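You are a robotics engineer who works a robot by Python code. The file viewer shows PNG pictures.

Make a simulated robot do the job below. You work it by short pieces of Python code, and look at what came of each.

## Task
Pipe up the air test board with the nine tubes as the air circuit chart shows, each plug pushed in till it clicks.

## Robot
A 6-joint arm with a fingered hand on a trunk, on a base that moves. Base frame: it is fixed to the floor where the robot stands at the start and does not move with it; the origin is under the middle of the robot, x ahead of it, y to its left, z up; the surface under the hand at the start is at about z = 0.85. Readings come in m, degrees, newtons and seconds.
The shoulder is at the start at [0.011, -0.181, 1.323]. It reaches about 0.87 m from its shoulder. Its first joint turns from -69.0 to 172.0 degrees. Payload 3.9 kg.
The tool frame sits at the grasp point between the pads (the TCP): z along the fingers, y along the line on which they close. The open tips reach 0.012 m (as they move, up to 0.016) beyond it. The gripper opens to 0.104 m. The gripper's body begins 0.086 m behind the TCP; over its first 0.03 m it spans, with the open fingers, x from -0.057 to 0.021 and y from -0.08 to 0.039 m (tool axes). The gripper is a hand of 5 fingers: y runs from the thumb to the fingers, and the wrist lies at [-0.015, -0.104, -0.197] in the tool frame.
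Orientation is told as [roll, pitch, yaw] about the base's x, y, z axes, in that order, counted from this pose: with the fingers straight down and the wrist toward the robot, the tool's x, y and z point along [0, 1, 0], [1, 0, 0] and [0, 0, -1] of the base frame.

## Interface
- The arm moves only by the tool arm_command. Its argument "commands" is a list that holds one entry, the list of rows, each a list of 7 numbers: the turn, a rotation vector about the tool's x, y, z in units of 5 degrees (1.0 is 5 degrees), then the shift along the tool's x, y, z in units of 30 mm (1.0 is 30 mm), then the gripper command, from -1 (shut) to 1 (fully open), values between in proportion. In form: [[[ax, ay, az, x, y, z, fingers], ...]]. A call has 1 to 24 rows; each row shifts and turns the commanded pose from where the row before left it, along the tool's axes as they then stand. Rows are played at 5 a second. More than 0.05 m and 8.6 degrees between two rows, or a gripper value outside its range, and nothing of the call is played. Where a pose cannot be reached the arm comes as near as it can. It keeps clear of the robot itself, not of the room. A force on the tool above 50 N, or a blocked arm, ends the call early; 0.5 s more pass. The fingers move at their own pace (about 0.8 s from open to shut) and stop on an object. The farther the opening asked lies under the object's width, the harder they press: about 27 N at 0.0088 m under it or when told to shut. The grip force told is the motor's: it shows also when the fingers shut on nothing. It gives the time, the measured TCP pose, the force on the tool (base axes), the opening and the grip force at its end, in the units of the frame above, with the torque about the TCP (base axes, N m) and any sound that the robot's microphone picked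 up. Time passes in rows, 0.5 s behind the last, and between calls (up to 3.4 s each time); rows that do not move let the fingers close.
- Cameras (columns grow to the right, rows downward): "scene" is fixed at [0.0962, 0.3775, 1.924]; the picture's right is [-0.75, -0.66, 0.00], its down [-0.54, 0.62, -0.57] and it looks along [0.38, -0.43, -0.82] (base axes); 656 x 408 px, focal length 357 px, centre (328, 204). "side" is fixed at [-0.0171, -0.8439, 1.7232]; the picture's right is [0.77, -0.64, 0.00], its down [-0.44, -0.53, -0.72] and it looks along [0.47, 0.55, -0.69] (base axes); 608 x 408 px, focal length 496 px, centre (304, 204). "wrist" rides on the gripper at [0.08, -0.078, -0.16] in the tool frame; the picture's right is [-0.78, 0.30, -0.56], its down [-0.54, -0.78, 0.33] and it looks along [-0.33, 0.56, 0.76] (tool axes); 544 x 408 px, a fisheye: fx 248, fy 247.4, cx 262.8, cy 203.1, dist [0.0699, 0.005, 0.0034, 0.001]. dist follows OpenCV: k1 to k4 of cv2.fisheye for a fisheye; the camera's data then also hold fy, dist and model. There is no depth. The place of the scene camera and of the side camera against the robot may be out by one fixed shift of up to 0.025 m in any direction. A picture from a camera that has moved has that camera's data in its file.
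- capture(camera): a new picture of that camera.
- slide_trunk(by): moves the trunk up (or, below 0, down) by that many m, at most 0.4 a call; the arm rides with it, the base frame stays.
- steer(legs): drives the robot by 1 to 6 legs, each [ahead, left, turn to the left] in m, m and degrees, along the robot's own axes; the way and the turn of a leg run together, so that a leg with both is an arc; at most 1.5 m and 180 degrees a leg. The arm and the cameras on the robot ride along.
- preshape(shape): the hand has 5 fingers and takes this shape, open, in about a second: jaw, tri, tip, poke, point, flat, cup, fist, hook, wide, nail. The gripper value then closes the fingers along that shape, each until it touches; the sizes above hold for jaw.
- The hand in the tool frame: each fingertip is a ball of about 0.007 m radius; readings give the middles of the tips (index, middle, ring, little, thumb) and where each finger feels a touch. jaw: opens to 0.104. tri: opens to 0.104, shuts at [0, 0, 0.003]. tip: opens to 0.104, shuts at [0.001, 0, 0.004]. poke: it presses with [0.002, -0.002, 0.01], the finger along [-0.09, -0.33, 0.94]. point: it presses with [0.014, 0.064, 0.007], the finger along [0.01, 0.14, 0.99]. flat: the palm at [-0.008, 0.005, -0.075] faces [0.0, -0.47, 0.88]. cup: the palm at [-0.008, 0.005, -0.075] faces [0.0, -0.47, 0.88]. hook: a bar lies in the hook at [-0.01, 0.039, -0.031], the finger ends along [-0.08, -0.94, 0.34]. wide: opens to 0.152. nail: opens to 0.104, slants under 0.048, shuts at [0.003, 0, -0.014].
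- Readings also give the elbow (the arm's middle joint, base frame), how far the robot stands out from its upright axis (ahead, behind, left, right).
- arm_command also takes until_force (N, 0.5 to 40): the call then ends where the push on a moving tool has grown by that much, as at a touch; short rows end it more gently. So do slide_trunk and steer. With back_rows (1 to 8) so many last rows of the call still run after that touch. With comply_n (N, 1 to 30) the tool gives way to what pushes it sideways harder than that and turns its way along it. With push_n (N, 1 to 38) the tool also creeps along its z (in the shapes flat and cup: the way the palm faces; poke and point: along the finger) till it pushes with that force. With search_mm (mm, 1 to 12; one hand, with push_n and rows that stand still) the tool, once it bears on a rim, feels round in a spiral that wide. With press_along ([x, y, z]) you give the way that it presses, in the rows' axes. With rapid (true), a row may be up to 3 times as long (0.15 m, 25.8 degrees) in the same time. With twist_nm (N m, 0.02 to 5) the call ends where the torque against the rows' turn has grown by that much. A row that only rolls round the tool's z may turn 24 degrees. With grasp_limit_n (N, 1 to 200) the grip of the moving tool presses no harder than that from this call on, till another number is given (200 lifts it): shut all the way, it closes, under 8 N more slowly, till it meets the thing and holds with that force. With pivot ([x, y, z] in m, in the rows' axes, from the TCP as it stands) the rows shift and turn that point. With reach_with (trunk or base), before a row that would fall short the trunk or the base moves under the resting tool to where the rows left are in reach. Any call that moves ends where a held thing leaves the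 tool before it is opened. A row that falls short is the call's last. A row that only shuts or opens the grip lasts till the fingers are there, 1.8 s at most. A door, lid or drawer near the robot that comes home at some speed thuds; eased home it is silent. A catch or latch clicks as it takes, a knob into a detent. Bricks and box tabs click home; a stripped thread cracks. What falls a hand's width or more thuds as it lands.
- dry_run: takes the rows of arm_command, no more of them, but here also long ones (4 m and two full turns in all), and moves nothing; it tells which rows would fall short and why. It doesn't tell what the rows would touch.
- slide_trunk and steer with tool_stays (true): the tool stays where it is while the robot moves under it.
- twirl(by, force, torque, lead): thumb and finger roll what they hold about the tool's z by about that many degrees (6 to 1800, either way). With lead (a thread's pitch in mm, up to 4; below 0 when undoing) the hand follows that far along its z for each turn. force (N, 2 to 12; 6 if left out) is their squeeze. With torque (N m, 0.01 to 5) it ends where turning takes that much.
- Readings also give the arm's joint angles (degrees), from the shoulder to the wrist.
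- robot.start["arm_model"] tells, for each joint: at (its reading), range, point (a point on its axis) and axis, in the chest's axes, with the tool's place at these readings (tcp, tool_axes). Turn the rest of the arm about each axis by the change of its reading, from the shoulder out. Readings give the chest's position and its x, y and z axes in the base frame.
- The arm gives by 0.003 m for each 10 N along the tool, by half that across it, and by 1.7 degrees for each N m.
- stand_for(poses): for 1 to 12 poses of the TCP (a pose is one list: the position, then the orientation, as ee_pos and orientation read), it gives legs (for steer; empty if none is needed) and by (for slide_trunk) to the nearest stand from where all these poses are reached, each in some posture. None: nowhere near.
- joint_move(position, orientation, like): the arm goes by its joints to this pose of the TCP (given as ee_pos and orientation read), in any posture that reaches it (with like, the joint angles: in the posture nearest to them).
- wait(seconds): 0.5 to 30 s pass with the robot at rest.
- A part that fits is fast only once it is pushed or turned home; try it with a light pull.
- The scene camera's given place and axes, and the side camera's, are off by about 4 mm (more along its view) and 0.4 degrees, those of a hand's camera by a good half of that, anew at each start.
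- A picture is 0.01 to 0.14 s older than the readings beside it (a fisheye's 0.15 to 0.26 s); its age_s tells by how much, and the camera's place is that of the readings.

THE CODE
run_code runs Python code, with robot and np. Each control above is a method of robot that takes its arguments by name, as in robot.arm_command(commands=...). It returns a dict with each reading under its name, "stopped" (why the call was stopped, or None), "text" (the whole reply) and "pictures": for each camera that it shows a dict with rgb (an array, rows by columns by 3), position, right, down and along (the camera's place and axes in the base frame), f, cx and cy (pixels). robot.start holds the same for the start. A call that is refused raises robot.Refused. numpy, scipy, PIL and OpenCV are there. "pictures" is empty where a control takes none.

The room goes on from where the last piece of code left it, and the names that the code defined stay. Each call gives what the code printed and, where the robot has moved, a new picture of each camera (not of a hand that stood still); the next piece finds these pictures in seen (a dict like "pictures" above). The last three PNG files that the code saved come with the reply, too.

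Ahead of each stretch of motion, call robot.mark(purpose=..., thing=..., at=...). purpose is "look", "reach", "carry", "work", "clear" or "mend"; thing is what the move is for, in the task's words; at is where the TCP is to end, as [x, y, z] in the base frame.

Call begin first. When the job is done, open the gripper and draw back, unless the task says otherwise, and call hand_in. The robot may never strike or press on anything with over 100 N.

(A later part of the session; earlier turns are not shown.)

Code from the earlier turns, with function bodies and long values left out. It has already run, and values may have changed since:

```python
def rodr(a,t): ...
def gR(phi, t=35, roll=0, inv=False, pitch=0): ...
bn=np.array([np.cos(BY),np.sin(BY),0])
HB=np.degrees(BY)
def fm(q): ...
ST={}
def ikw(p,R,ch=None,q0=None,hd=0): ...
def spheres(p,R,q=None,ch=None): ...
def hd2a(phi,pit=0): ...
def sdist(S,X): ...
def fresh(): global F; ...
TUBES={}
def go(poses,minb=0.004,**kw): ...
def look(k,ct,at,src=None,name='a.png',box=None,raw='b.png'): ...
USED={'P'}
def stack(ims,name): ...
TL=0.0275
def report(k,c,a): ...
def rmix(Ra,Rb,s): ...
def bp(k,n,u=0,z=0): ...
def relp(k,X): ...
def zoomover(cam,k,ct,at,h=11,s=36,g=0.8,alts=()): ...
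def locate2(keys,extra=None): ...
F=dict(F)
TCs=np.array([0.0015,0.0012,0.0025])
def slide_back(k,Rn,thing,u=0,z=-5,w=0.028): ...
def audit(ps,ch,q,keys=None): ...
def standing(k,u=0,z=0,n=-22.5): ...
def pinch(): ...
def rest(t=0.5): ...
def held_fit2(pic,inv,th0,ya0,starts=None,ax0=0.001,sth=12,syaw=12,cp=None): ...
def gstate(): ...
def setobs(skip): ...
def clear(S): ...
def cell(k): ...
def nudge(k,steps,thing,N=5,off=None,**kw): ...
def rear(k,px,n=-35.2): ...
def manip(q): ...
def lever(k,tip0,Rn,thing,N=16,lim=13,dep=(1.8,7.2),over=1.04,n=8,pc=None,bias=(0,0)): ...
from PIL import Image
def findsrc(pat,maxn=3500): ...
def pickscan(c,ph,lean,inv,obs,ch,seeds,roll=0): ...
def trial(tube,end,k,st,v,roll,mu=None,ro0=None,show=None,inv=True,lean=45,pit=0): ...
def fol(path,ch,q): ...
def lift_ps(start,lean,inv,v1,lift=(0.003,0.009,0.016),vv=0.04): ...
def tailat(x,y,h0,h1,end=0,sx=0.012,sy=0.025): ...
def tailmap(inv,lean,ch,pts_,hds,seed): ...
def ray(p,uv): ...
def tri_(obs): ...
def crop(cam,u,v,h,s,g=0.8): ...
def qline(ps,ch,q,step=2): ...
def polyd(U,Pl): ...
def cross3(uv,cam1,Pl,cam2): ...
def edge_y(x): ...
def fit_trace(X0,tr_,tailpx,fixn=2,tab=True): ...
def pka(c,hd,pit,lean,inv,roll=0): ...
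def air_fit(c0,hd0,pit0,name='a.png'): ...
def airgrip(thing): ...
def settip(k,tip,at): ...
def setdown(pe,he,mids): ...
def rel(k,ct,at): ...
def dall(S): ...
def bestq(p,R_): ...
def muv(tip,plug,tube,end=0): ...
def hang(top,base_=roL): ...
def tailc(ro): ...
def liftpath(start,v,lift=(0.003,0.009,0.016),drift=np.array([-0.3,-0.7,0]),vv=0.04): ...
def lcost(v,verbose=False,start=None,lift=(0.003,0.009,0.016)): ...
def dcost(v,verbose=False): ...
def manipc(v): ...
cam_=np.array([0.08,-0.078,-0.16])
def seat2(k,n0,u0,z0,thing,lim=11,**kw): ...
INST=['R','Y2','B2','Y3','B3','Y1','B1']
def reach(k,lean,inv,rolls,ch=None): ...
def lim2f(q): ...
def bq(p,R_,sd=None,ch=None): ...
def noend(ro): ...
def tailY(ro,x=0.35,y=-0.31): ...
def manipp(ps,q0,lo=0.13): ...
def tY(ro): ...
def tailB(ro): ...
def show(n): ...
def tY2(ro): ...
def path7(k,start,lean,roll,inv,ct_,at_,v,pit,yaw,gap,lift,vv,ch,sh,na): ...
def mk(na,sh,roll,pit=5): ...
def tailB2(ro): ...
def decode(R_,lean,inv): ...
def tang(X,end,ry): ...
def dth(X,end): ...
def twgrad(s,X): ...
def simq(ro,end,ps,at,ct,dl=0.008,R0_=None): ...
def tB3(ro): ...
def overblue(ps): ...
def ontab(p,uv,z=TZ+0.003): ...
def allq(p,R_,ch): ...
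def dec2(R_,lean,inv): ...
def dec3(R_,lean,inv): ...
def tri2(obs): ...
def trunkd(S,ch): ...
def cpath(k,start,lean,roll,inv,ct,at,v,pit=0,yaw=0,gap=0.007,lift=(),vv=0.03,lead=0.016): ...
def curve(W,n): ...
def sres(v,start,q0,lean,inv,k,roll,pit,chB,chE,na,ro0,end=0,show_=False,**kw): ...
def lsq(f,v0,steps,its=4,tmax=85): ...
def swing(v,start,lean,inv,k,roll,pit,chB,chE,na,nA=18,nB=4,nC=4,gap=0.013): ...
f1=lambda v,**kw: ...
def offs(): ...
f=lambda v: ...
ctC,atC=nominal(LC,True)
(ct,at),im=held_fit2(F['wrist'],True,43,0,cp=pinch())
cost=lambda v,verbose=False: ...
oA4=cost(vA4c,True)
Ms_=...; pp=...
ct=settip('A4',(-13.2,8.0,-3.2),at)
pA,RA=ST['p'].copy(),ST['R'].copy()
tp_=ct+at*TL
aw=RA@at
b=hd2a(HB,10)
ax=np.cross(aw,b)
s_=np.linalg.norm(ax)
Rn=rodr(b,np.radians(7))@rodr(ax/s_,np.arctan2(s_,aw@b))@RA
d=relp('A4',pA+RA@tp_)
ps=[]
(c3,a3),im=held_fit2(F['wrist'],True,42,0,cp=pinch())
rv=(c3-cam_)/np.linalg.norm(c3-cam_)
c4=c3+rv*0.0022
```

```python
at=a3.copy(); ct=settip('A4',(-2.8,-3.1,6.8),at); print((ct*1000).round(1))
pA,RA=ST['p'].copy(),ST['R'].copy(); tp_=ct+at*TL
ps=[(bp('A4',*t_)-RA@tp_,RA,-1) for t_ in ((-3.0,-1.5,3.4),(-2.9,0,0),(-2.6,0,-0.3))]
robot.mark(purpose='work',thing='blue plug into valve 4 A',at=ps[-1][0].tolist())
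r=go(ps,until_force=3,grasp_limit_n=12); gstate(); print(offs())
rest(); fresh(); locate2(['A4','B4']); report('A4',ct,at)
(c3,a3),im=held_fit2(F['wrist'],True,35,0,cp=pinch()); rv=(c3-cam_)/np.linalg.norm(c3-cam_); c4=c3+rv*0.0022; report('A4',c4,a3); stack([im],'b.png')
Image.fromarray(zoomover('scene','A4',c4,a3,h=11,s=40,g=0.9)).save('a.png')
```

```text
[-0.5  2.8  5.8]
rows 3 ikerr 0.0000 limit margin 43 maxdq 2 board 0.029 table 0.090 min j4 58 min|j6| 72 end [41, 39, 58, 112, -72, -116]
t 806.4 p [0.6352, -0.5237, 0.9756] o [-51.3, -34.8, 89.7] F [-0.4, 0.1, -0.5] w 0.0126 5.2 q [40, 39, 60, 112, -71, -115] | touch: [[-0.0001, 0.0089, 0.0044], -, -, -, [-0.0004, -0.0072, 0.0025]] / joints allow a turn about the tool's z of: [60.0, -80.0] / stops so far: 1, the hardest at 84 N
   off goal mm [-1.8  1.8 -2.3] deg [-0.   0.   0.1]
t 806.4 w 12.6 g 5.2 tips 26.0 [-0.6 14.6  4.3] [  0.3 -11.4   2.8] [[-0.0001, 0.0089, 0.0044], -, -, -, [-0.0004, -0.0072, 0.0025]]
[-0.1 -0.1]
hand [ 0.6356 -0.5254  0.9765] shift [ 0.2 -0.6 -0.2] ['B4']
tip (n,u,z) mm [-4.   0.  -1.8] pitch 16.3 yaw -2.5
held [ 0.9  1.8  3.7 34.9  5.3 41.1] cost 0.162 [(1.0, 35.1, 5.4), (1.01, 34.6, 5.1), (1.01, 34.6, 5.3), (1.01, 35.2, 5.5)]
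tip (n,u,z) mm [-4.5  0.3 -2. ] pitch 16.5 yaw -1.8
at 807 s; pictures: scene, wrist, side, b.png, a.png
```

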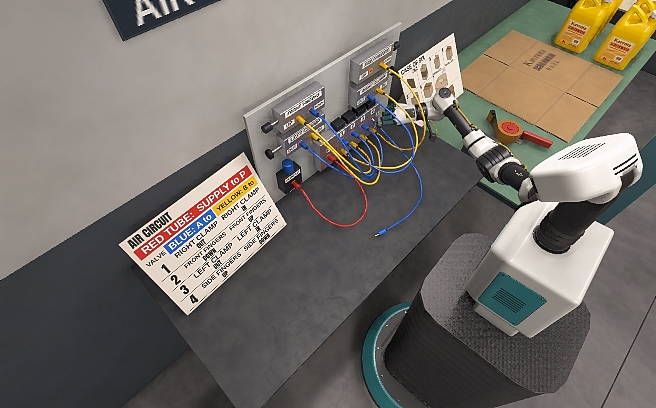

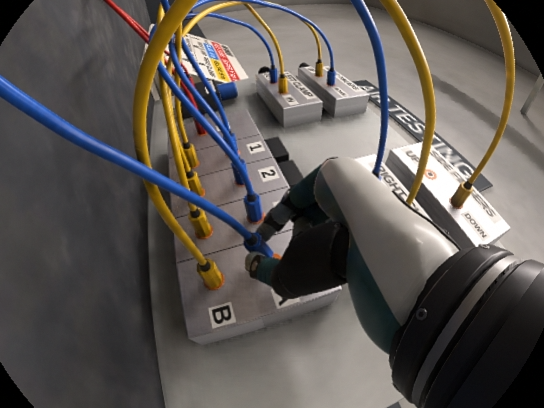

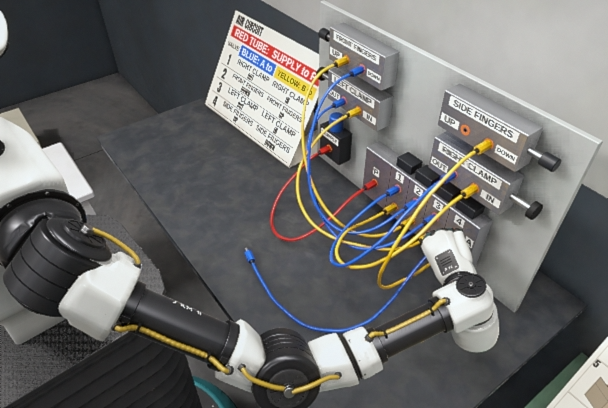

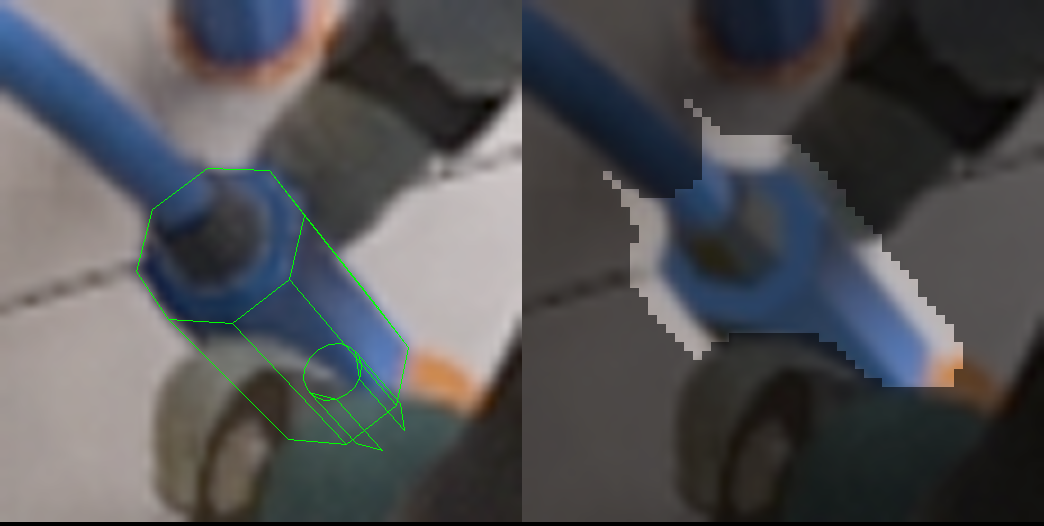

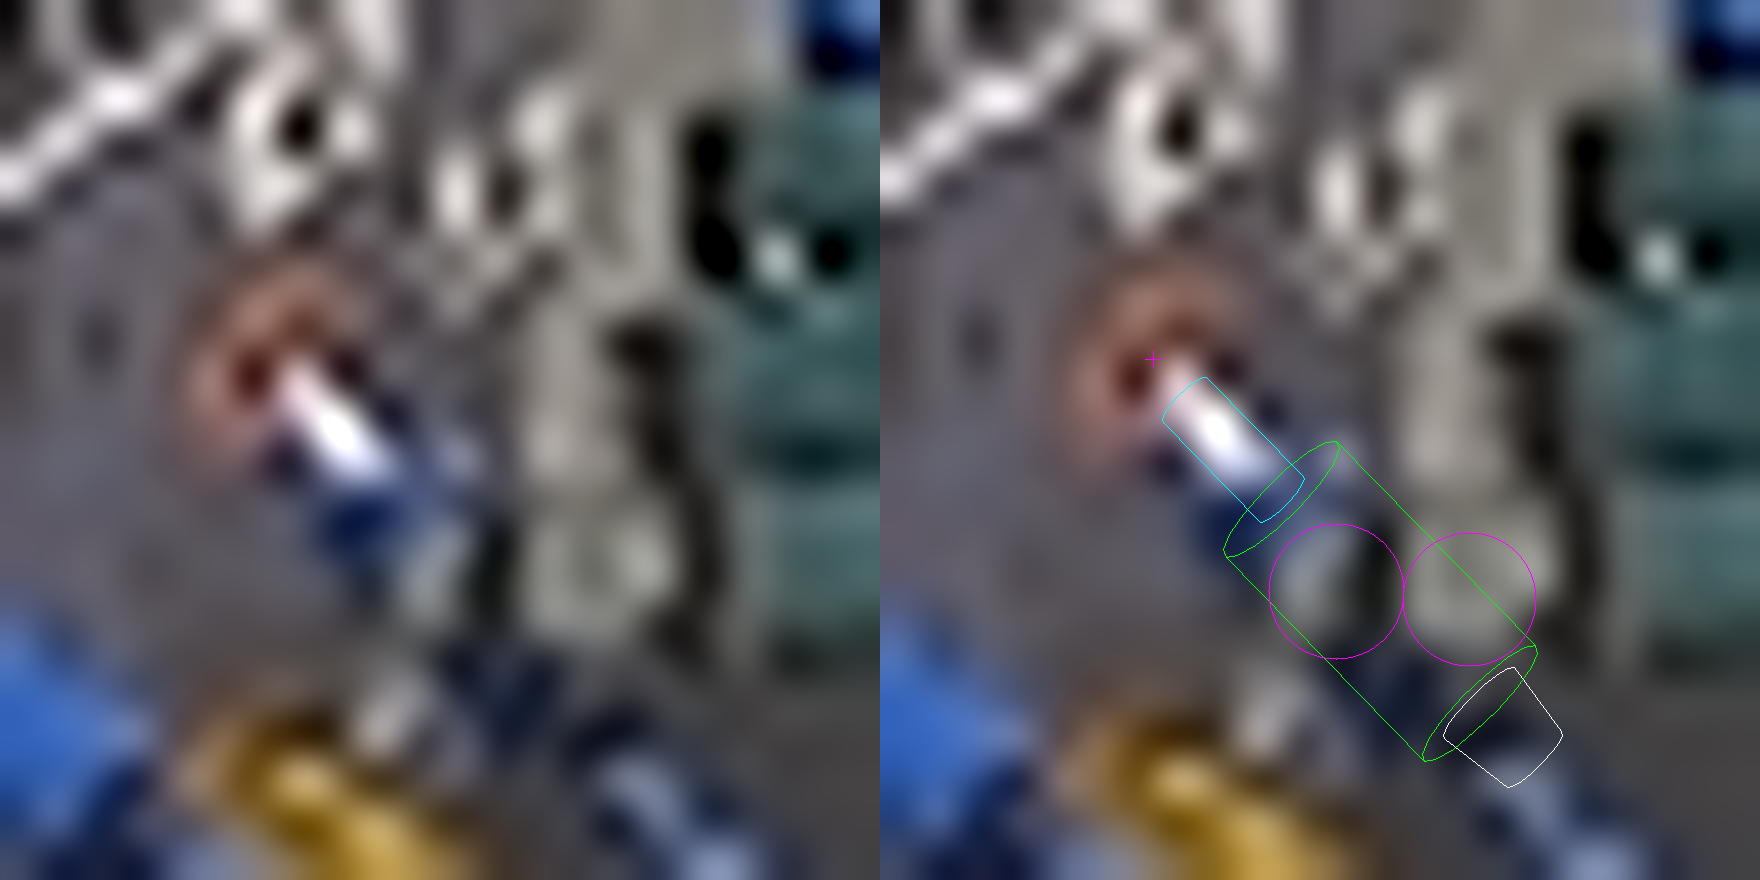

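```python
at=a3.copy(); ct=settip('A4',(-3.8,0.1,-1.6),at); print((ct*1000).round(1))
pA,RA=ST['p'].copy(),ST['R'].copy(); tp_=ct+at*TL
ps=[(bp('A4',*t_)-RA@tp_,RA,-1) for t_ in ((-2.8,0,-0.8),(-1.6,0,-0.3),(-0.4,0,0),(0.8,0,0.2),(2.0,0,0.5),(3.0,0,0.7))]
robot.mark(purpose='work',thing='blue plug into valve 4 A',at=ps[-1][0].tolist())
r=go(ps,until_force=3,grasp_limit_n=12); gstate(); print(offs())
rest(); fresh(); print(ST['r']['wrist_force']); locate2(['A4','B4']); report('A4',ct,at)
(c3,a3),im=held_fit2(F['wrist'],True,35,0,cp=pinch()); rv=(c3-cam_)/np.linalg.norm(c3-cam_); c4=c3+rv*0.0026; report('A4',c4,a3); stack([im],'b.png')
Image.fromarray(zoomover('scene','A4',c4,a3,h=11,s=40,g=0.9)).save('a.png')
```

```text
[-0.8  2.7  5.8]
rows 6 ikerr 0.0000 limit margin 42 maxdq 2 board 0.024 table 0.089 min j4 55 min|j6| 72 end [43, 38, 55, 111, -73, -117]
t 809.6 p [0.6415, -0.5241, 0.9783] o [-51.3, -34.8, 89.7] F [-1.6, -0.6, -0.5] w 0.0125 10.1 q [42, 38, 58, 111, -72, -115] | touch: [[0.0007, 0.0088, 0.0035], -, -, -, [0.0007, -0.006, 0.0029]] / joints allow a turn about the tool's z of: [60.0, -80.0] / stops so far: 1, the hardest at 84 N / stopped in row 6: the force on the tool changed by as much as was asked; the commanded pose now lies on the row's line, as far along as the tool got
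   off goal mm [-0.9  1.8 -0.5] deg [-0.1  0.   0.1]
t 809.6 w 12.5 g 10.1 tips 24.7 [ 1.2 13.3  4.6] [  0.3 -11.4   2.8] [[0.0007, 0.0088, 0.0035], -, -, -, [0.0007, -0.006, 0.0029]]
[-0.1 -0.5]
[-2.0, -0.4, -0.9]
hand [ 0.6413 -0.5244  0.9784] shift [ 0.1 -0.3  0.1] ['B4']
tip (n,u,z) mm [1.9 1.4 0.3] pitch 16.5 yaw -1.8
held [ 1.7  1.8  3.4 33.5  2.7 -4.9] cost 0.148 [(1.0, 33.5, 2.6), (1.01, 33.5, 2.6), (1.02, 33.4, 2.8), (1.02, 33.6, 2.8)]
tip (n,u,z) mm [ 0.7  0.6 -0.6] pitch 16.1 yaw -4.8
at 810 s; pictures: scene, wrist, side, b.png, a.png
```

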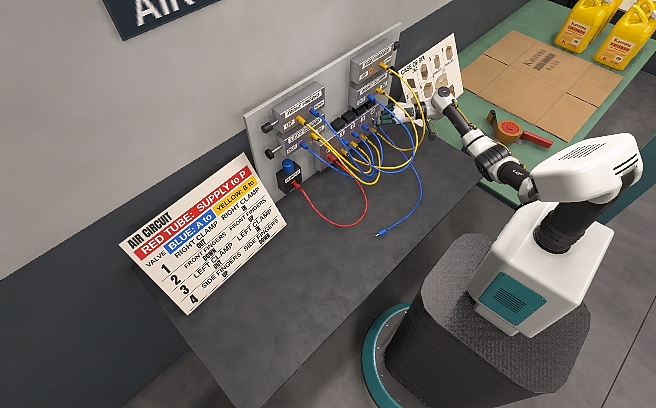

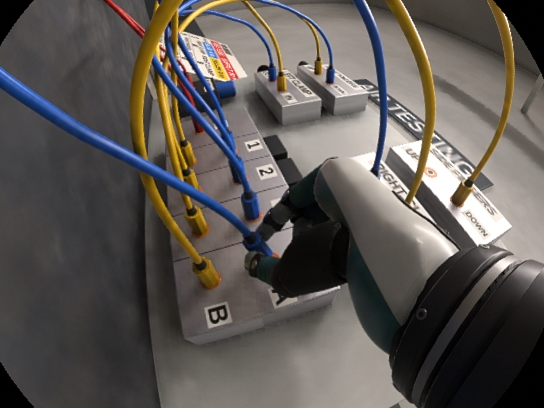

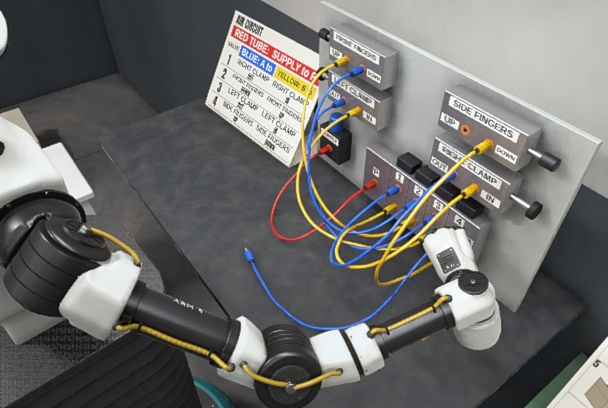

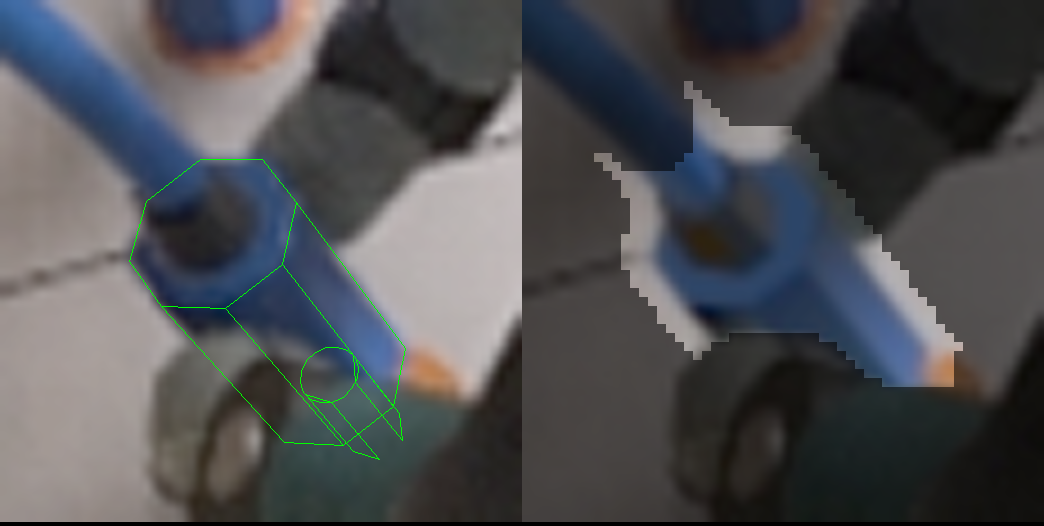

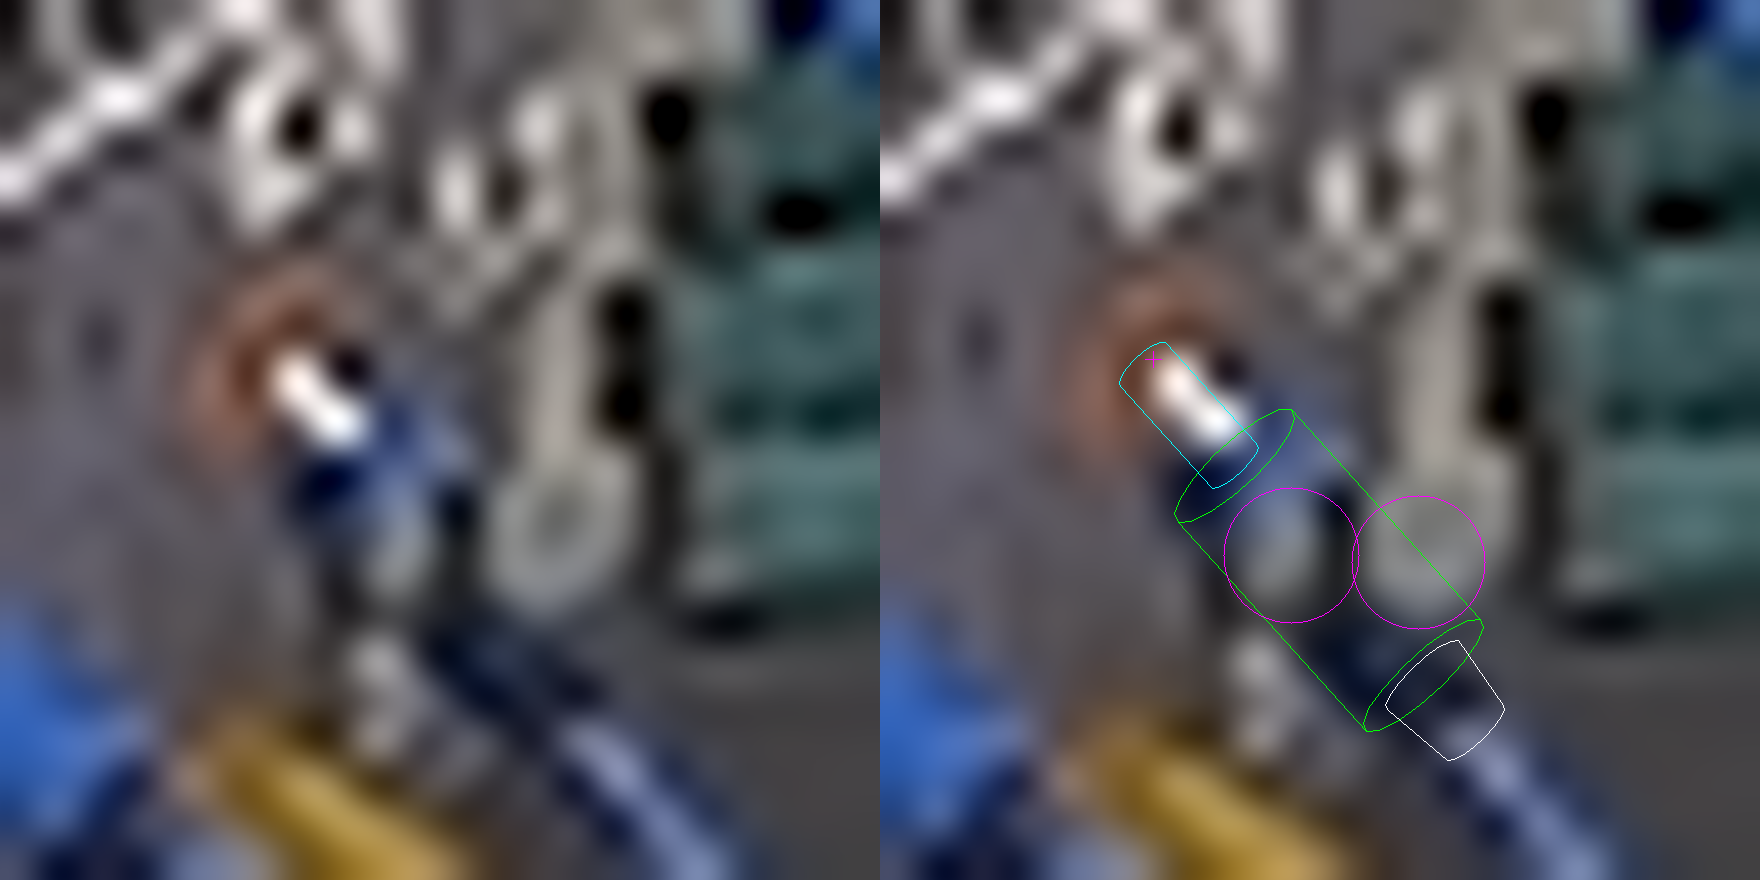

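```python
aT=np.array([-np.cos(np.radians(38)),np.sin(np.radians(2.0)),np.sin(np.radians(38))]); aT/=np.linalg.norm(aT); aw=ST['R']@aT; ax=np.cross(aw,bn); s_=np.linalg.norm(ax)
Rn=rodr(ax/s_,np.arctan2(s_,aw@bn))@ST['R']; print(np.round(dec3(Rn,42,True),1),relp('A4',ST['p']+ST['R']@pinch()))
r=lever('A4',(1.3,0.1,0.1),Rn,'blue plug into valve 4 A',N=6,lim=12,dep=(1.7,7.0),over=1.05,n=8,pc=pinch(),bias=(-0.5,0))
rest(); fresh(); print(ST['r']['wrist_force'],offs()); locate2(['A4','B4']); print(relp('A4',ST['p']+ST['R']@pinch()))
(c3,a3),im=held_fit2(F['wrist'],True,38,0,cp=pinch()); stack([im],'b.png'); rv=(c3-cam_)/np.linalg.norm(c3-cam_); c4=c3+rv*0.0026; report('A4',c4,a3)
Image.fromarray(zoomover('scene','A4',c4,a3,h=11,s=40,g=0.9)).save('a.png')
```

```text
[357.   35.   -4.4] [-26.9   0.6  -7.4]
L 29.2 tilt 15.0
rows 8 ikerr 0.0000 limit margin 33 maxdq 3 board 0.009 table 0.095 min j4 47 min|j6| 74 end [53, 36, 47, 100, -82, -106]
rows 8 err 0.0000 margin 33 maxdq 2 board 0.009 table 0.095 plugs 0.026 j2 36 j4 47 end [53, 36, 47, 100, -82, -106] {}
True [[-26.7, 0.5, -6.6], [-26.1, 0.3, -5.7], [-25.6, 0.2, -4.6], [-25.0, 0.0, -3.5], [-24.3, -0.2, -2.3], [-23.7, -0.3, -1.1], [-22.9, -0.5, 0.1], [-22.2, -0.5, 0.4]]
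t 812.2 p [0.645, -0.5278, 0.9878] o [-36.4, -35.0, 83.6] F [-3.8, -0.3, -1.0] w 0.0126 11.9 q [52, 36, 49, 100, -81, -104] | touch: [[0.0007, 0.0098, 0.0039], -, -, -, [0.0012, -0.005, 0.0027]] / joints allow a turn about the tool's z of: [260.0, -10.0] / stops so far: 1, the hardest at 84 N
   off goal mm [-1.3 -1.8  1.1] deg [ 0.1  0.2 -0.2]
t 812.2 w 12.6 g 11.9 tips 24.7 [-0.3 14.4  3.7] [  1.6 -10.3   1.8] [[0.0007, 0.0098, 0.0039], -, -, -, [0.0012, -0.005, 0.0027]]
[-3.0, -0.5, -1.2] [-0.3  1.3]
hand [ 0.645  -0.5276  0.9874] shift [ 0.1 -0.8 -0.7] ['B4']
[-24.1  -1.7   1.4]
held [ 1.7  1.9  3.3 35.9 -0.2 39.6] cost 0.158 [(1.0, 36.3, -0.5), (1.01, 36.1, -0.0), (1.02, 36.1, 0.1), (1.02, 35.2, -0.5)]
tip (n,u,z) mm [ 5.  -1.3  0.3] pitch 0.3 yaw -3.1
at 813 s; pictures: scene, wrist, side, b.png, a.png
```

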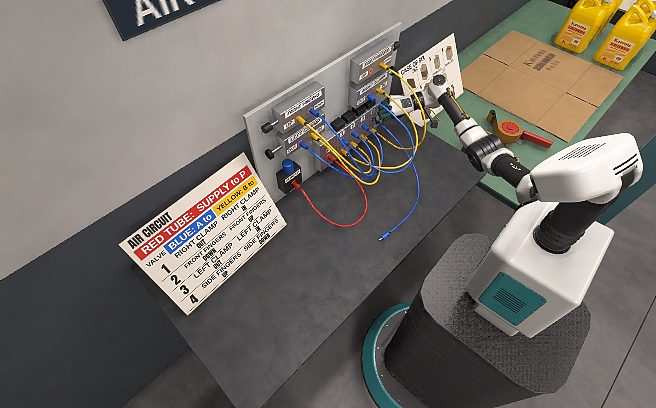

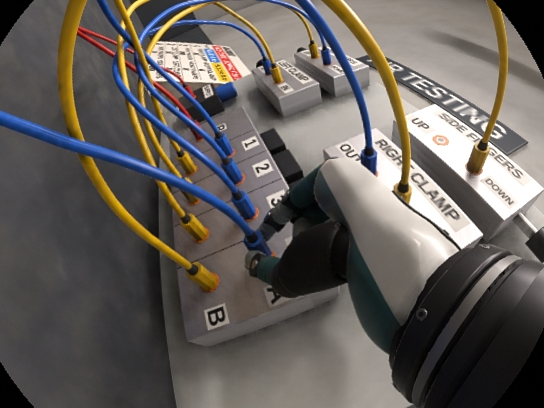

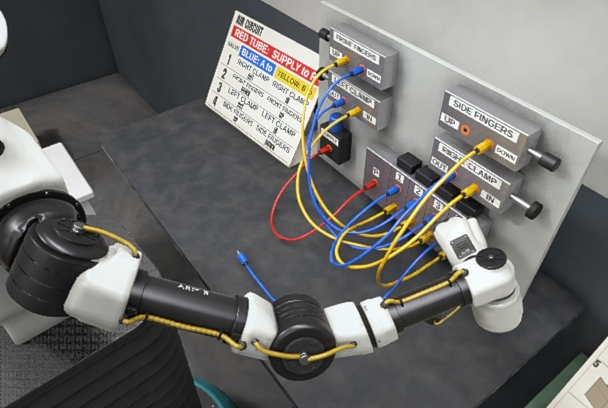

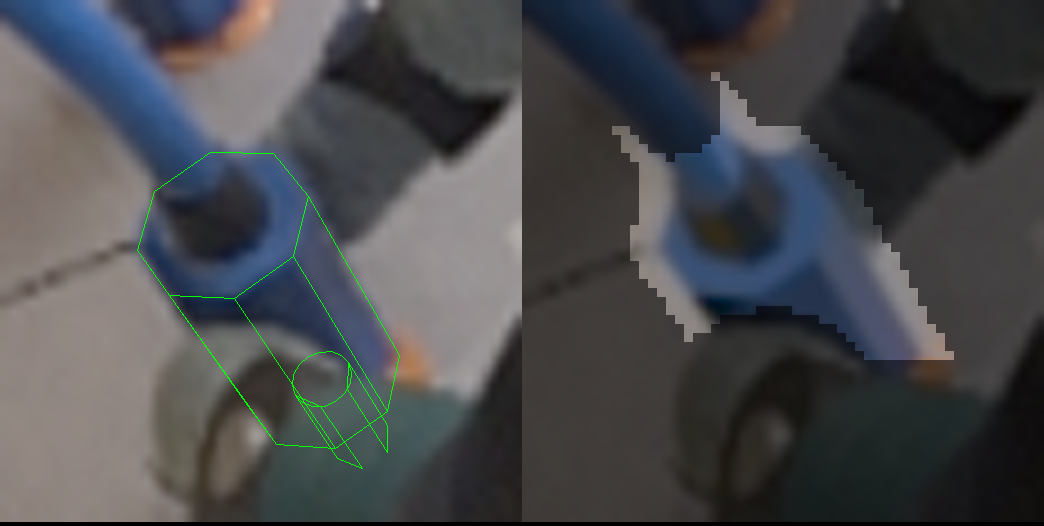

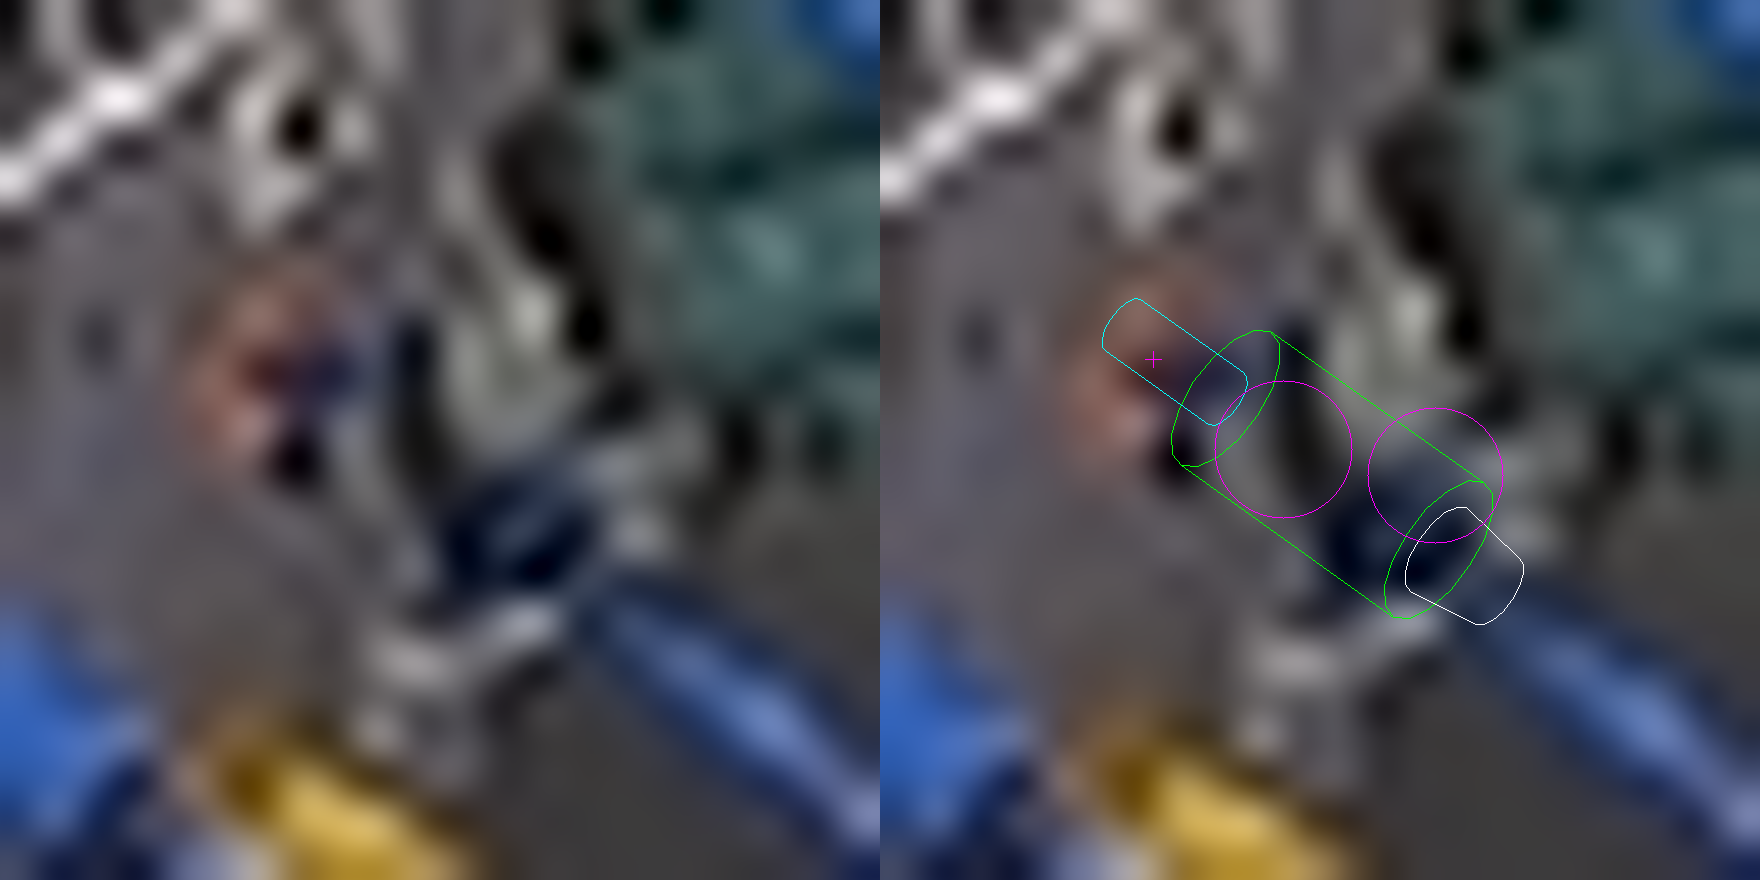

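```python
r=nudge('A4',[(0.7,0.6,-0.5),(1.5,1.0,-0.8),(2.3,1.1,-0.9)],'blue plug into valve 4 A',N=3.5,grasp_limit_n=12); gstate()
rest(); fresh(); print(ST['r']['wrist_force'],offs()); locate2(['A4','B4']); print(relp('A4',ST['p']+ST['R']@pinch()))
(c3,a3),im=held_fit2(F['wrist'],True,37,0,cp=pinch()); stack([im],'b.png'); rv=(c3-cam_)/np.linalg.norm(c3-cam_); c4=c3+rv*0.0026; report('A4',c4,a3); print(TL,relp('A4',ST['p']+ST['R']@(c4-a3*0.0139)))
```

```text
t 813.7 p [0.6457, -0.5265, 0.986] o [-36.6, -34.9, 83.7] F [-6.2, -0.3, 0.5] w 0.013 11.6 q [53, 36, 48, 100, -81, -105] | touch: [[0.0007, 0.0089, 0.0031], -, -, -, [0.0012, -0.0046, 0.0033]] / joints allow a turn about the tool's z of: [260.0, -10.0] / stops so far: 1, the hardest at 84 N
   off goal mm [-1.7  0.1 -0.5] deg [-0.1 -0.1 -0.1]
moved [ 0.6  1.1 -1.4]
t 813.7 w 13.0 g 11.6 tips 24.9 [ 1.2 13.4  4. ] [  0.3 -11.5   2.2] [[0.0007, 0.0089, 0.0031], -, -, -, [0.0012, -0.0046, 0.0033]]
[-4.9, -1.6, -0.6] [0.8 0.1]
hand [ 0.6462 -0.5278  0.9861] shift [ 0.3 -1.1 -0. ] ['B4']
[-23.   -2.9  -0.6]
held [ 2.6  1.2  2.  35.   1.8 37.3] cost 0.163 [(1.0, 35.2, 1.7), (1.0, 34.6, 1.5), (1.0, 34.9, 1.5), (1.01, 35.4, 2.4)]
tip (n,u,z) mm [ 4.7 -1.6 -0.1] pitch 2.2 yaw -2.0
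0.0275 [-36.6  -0.2  -1.7]
at 814 s; pictures: scene, wrist, side, b.png
```

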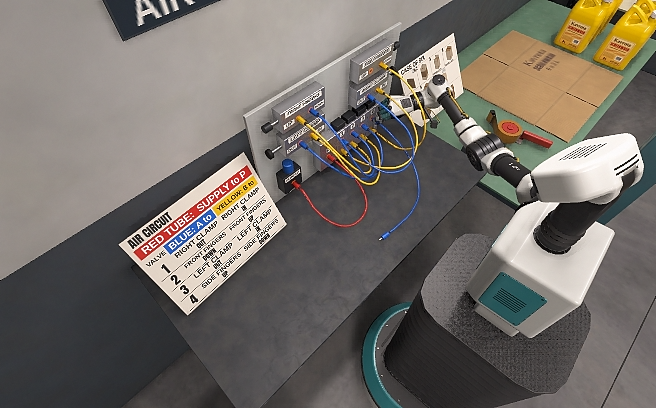

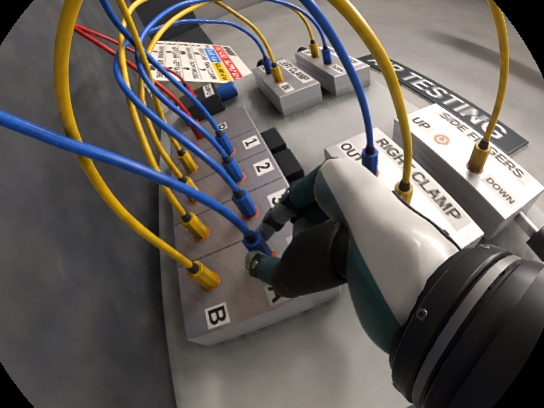

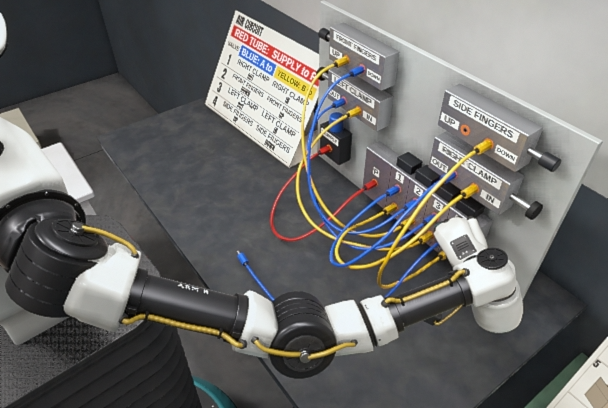

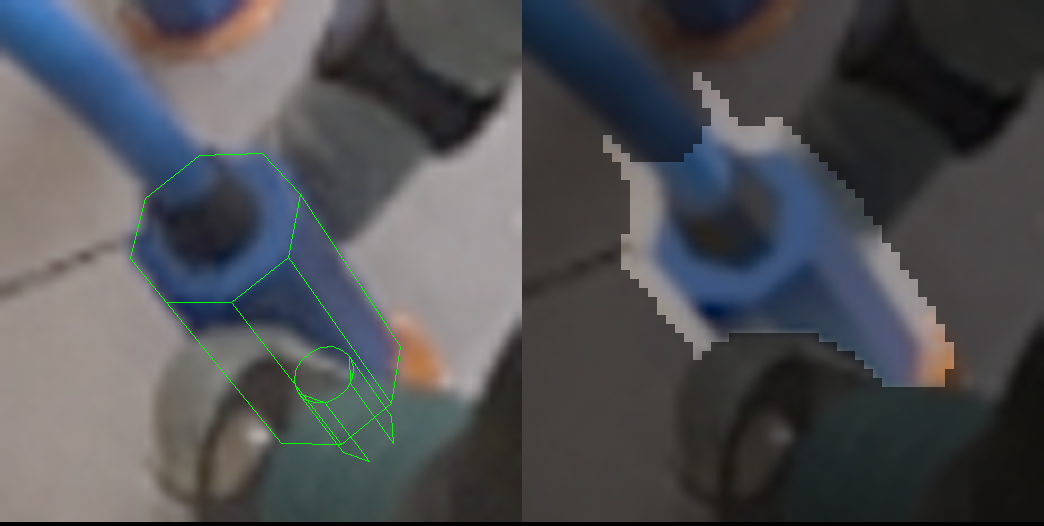

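```python
r=slide_back('A4',gR(HB,42,34,True),'blue plug into valve 4 A',u=0.5,z=-3,w=0.026)
rest(); fresh(); locate2(['A4','B4']); look('A4',*standing('A4',0.5,-2),F); gstate()
```

```text
rows 5 ikerr 0.0000 limit margin 33 maxdq 7 board 0.007 table 0.120 min j4 44 min|j6| 76 end [42, 40, 61, 107, -76, -105]
t 816.9 p [0.6252, -0.5223, 0.9843] o [-42.3, -33.9, 86.3] F [-0.3, 0.2, -0.3] w 0.0279 0.0 q [41, 40, 63, 107, -75, -104] | joints allow a turn about the tool's z of: [60.0, -80.0] / stops so far: 1, the hardest at 84 N
   off goal mm [1.1 1.2 0.6] deg [-0.1 -0.2 -0.2]
hand [ 0.6249 -0.522   0.9835] shift [-0.  -0.5 -0.8] ['B4']
t 817.4 w 27.9 g 0.0 tips 41.7 [-0.5 21.3  3.6] [ -0.1 -20.4   2.9] None
at 817 s; pictures: scene, wrist, side, a.png
```

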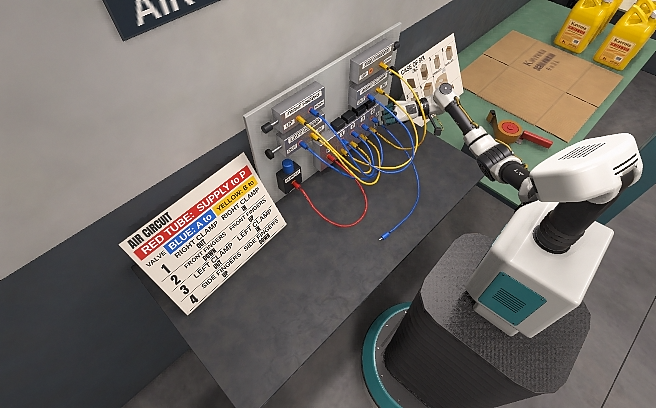

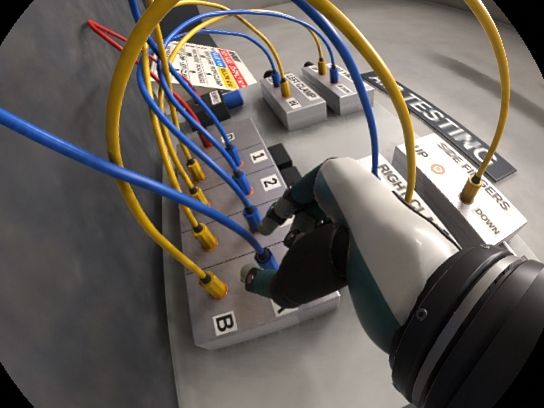

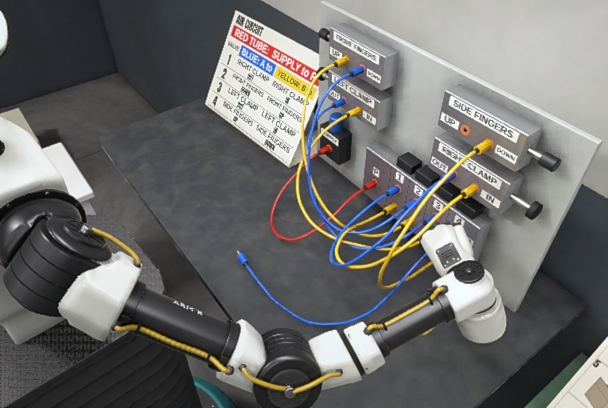

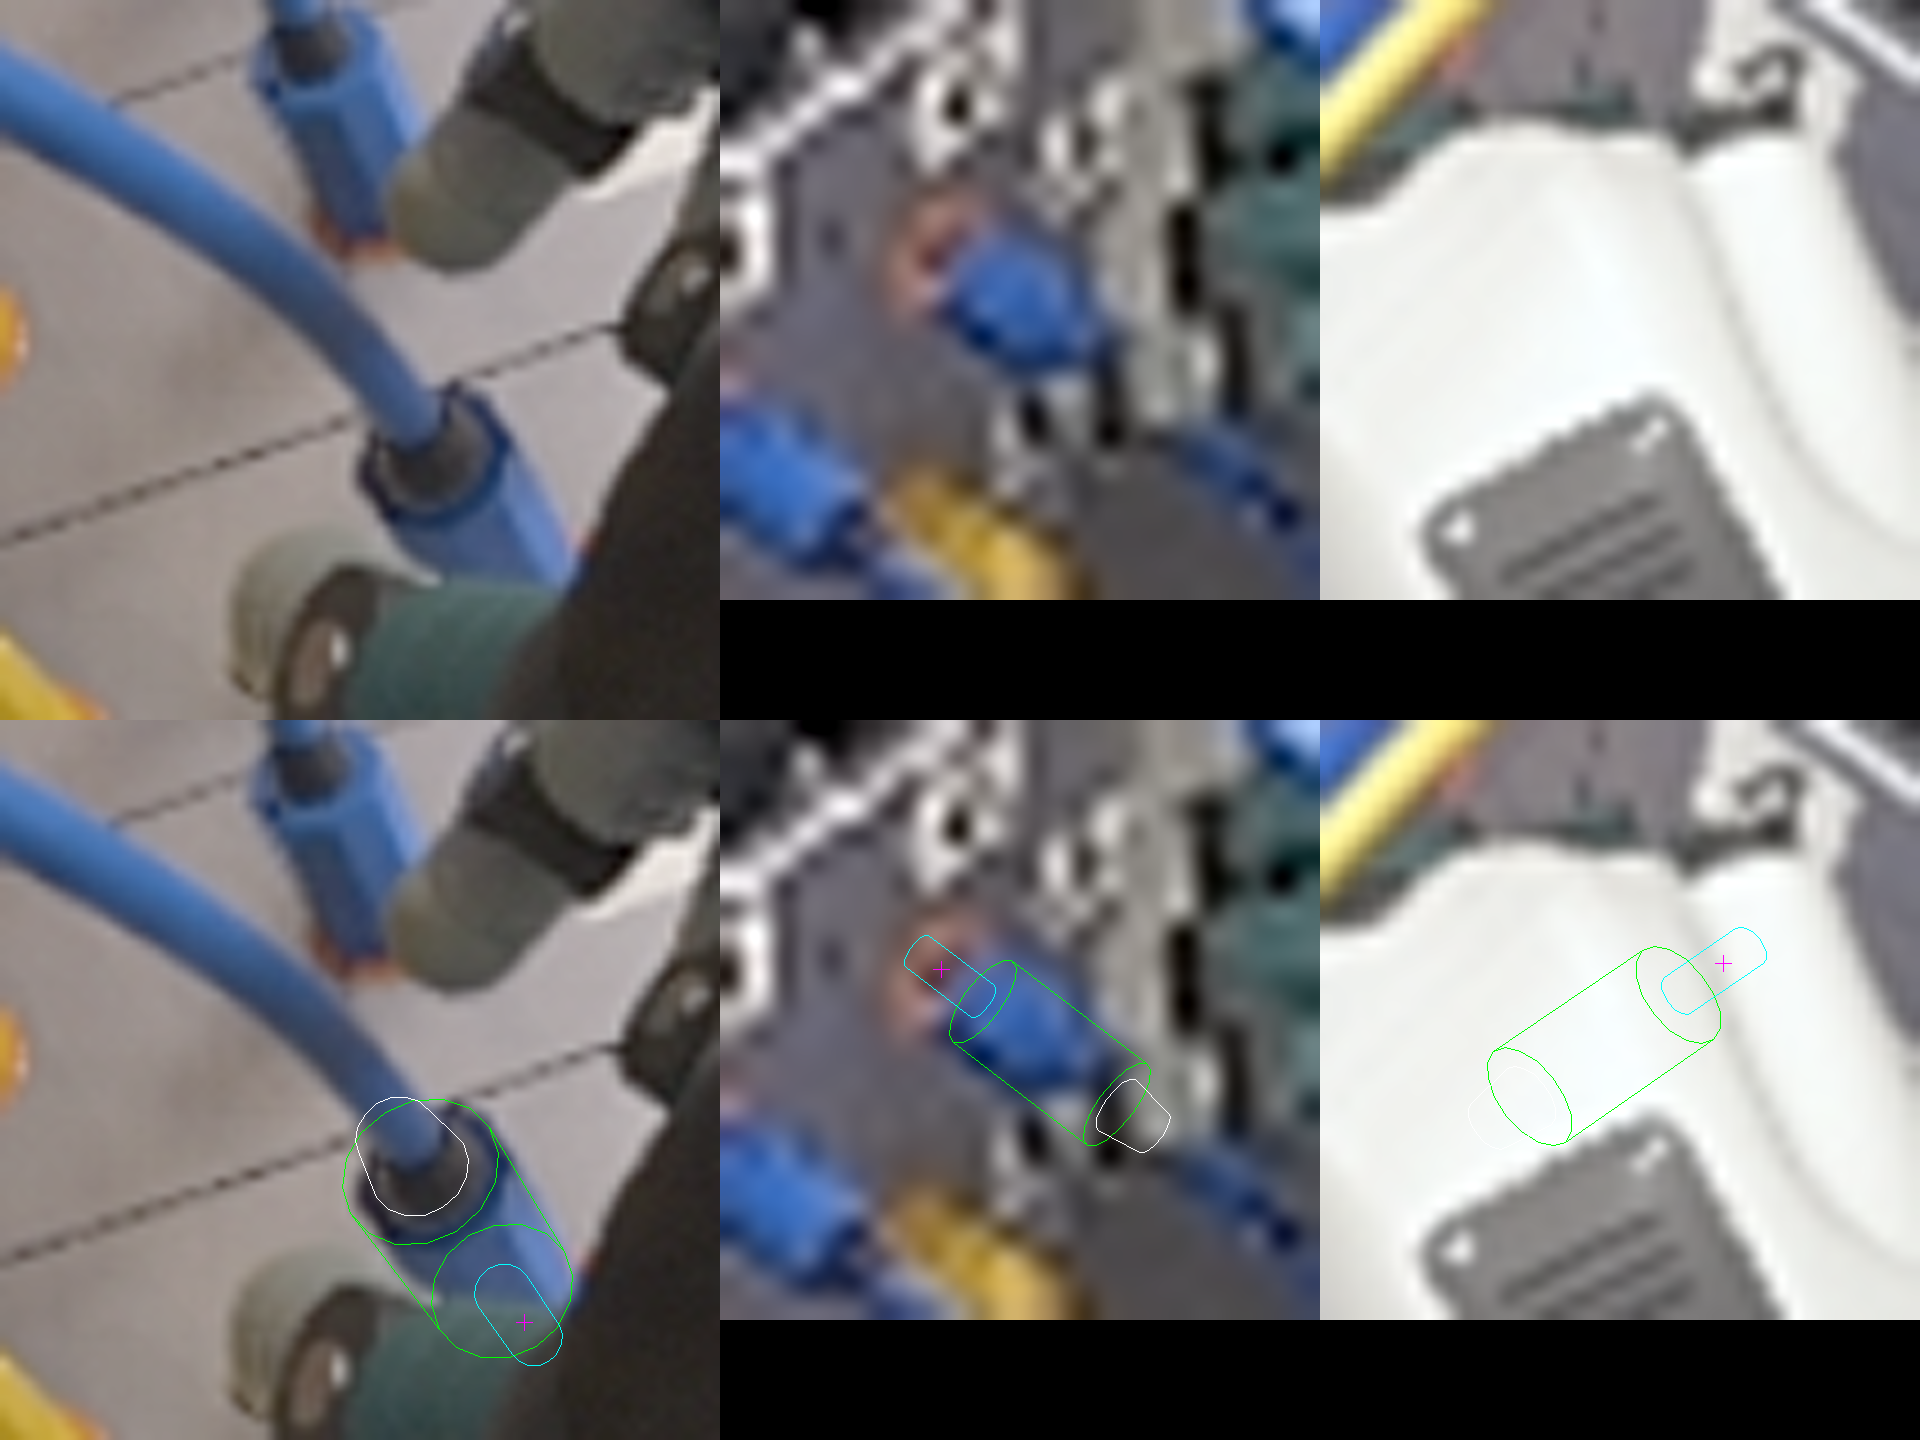

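```python
u0,z0=rear('A4',(433,454)); R_=ST['R']
for out,back in ((0.03,0.012),(0.024,0.01),(0.02,0.008)):
    p=bp('A4',-33)-R_@TCs-R_[:,2]*out-bn*back; q,e=ikw(p,R_,ST['ch'],ST['q']); S=spheres(p,R_,q,ST['ch']); dd={n:int(sdist(S,TUBES[n].X)*1000) for n in INST if sdist(S,TUBES[n].X)<0.04}; print(out,back,dd,fm(q))
p=bp('A4',-36)-R_@TCs; q,e=ikw(p,R_,ST['ch'],ST['q']); print(fm(q),manip(q),clear(spheres(p,R_,q,ST['ch'])))
if abs(u0)<3 and abs(z0)<4:
    ok=seat2('A4',-35,u0,z0,'blue plug in valve 4 A',out=0.022,back=0.009); print(ok,sorted(USED))
```

```text
rear u,z [ 0.7 -2.3]
0.03 0.012 {'Y1': 10} [38, 45, 68, 112, -74, -102]
0.024 0.01 {'Y1': 13} [39, 43, 66, 110, -75, -102]
0.02 0.008 {'Y1': 16} [40, 42, 65, 109, -75, -103]
[45, 39, 58, 105, -77, -106] 0.1976895389282828 (np.float64(0.025041954857038598), np.float64(0.1227077137421804))
rows 3 ikerr 0.0000 limit margin 39 maxdq 2 board 0.032 table 0.119 min j4 61 min|j6| 76 end [42, 40, 61, 107, -76, -106]
t 819.4 p [0.6248, -0.5222, 0.9843] o [-42.3, -33.9, 86.4] F [-2.2, -0.1, -0.1] w 0.011 5.7 q [42, 40, 63, 107, -75, -104] | touch: [[-0.0011, 0.0046, 0.0035], -, -, -, [-0.001, -0.0032, 0.0036]] / joints allow a turn about the tool's z of: [60.0, -80.0] / stops so far: 1, the hardest at 84 N
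   off goal mm [-2.   0.6  1.2] deg [-0.1 -0.1 -0.2]
tips [0.0011, 0.0087, 0.0031] [0.0003, -0.0103, 0.0018] pinch [-42.7  -0.6  -4.3] touch [[-0.0011, 0.0046, 0.0035], -, -, -, [-0.001, -0.0032, 0.0036]]
rows 8 ikerr 0.0000 limit margin 37 maxdq 2 board 0.016 table 0.121 min j4 54 min|j6| 76 end [48, 37, 54, 104, -78, -108]
t 821.7 p [0.6338, -0.5248, 0.987] o [-41.5, -33.9, 86.6] F [-19.1, 0.3, -2.1] w 0.0078 11.0 q [46, 38, 57, 104, -78, -106] | touch: [[0.0, 0.0039, 0.0024], -, -, -, [0.0003, -0.0039, 0.0032]] / joints allow a turn about the tool's z of: [60.0, -70.0] / heard: snap / stops so far: 1, the hardest at 84 N
   off goal mm [-9.3 -1.2  0.4] deg [-0.   0.5  0.4]
[0.0005, 0.0078, 0.0032] [0.0012, -0.0085, 0.0021] pinch [-35.6  -1.6  -0.3]
t 822.8 p [0.6294, -0.5227, 0.9866] o [-42.2, -33.9, 86.4] F [2.1, -1.5, 0.1] w 0.0073 10.4 q [42, 39, 62, 106, -75, -104] | touch: [[-0.0024, 0.0042, 0.0053], -, -, -, [-0.003, -0.0038, 0.0038]] / joints allow a turn about the tool's z of: [60.0, -80.0] / stops so far: 1, the hardest at 84 N
   off goal mm [10.4  1.4  0.2] deg [-0.  -0.6 -0.6]
pull N 2.2 [-39.9  -0.3  -0.4]
t 824.1 p [0.6173, -0.5345, 1.0044] o [-42.2, -33.9, 86.5] F [0.0, 0.6, -0.2] w 0.0262 0.0 q [42, 42, 65, 108, -76, -102] | joints allow a turn about the tool's z of: [50.0, -90.0] / stops so far: 1, the hardest at 84 N
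   off goal mm [-2.3 -0.1 -0.4] deg [-0.  -0.   0.1]
True ['A1', 'A2', 'A3', 'A4', 'B1', 'B2', 'B3', 'B4', 'FD', 'FU', 'LI', 'LO', 'P', 'RI', 'RO', 'S', 'SD']
at 824 s; pictures: scene, wrist, side
```

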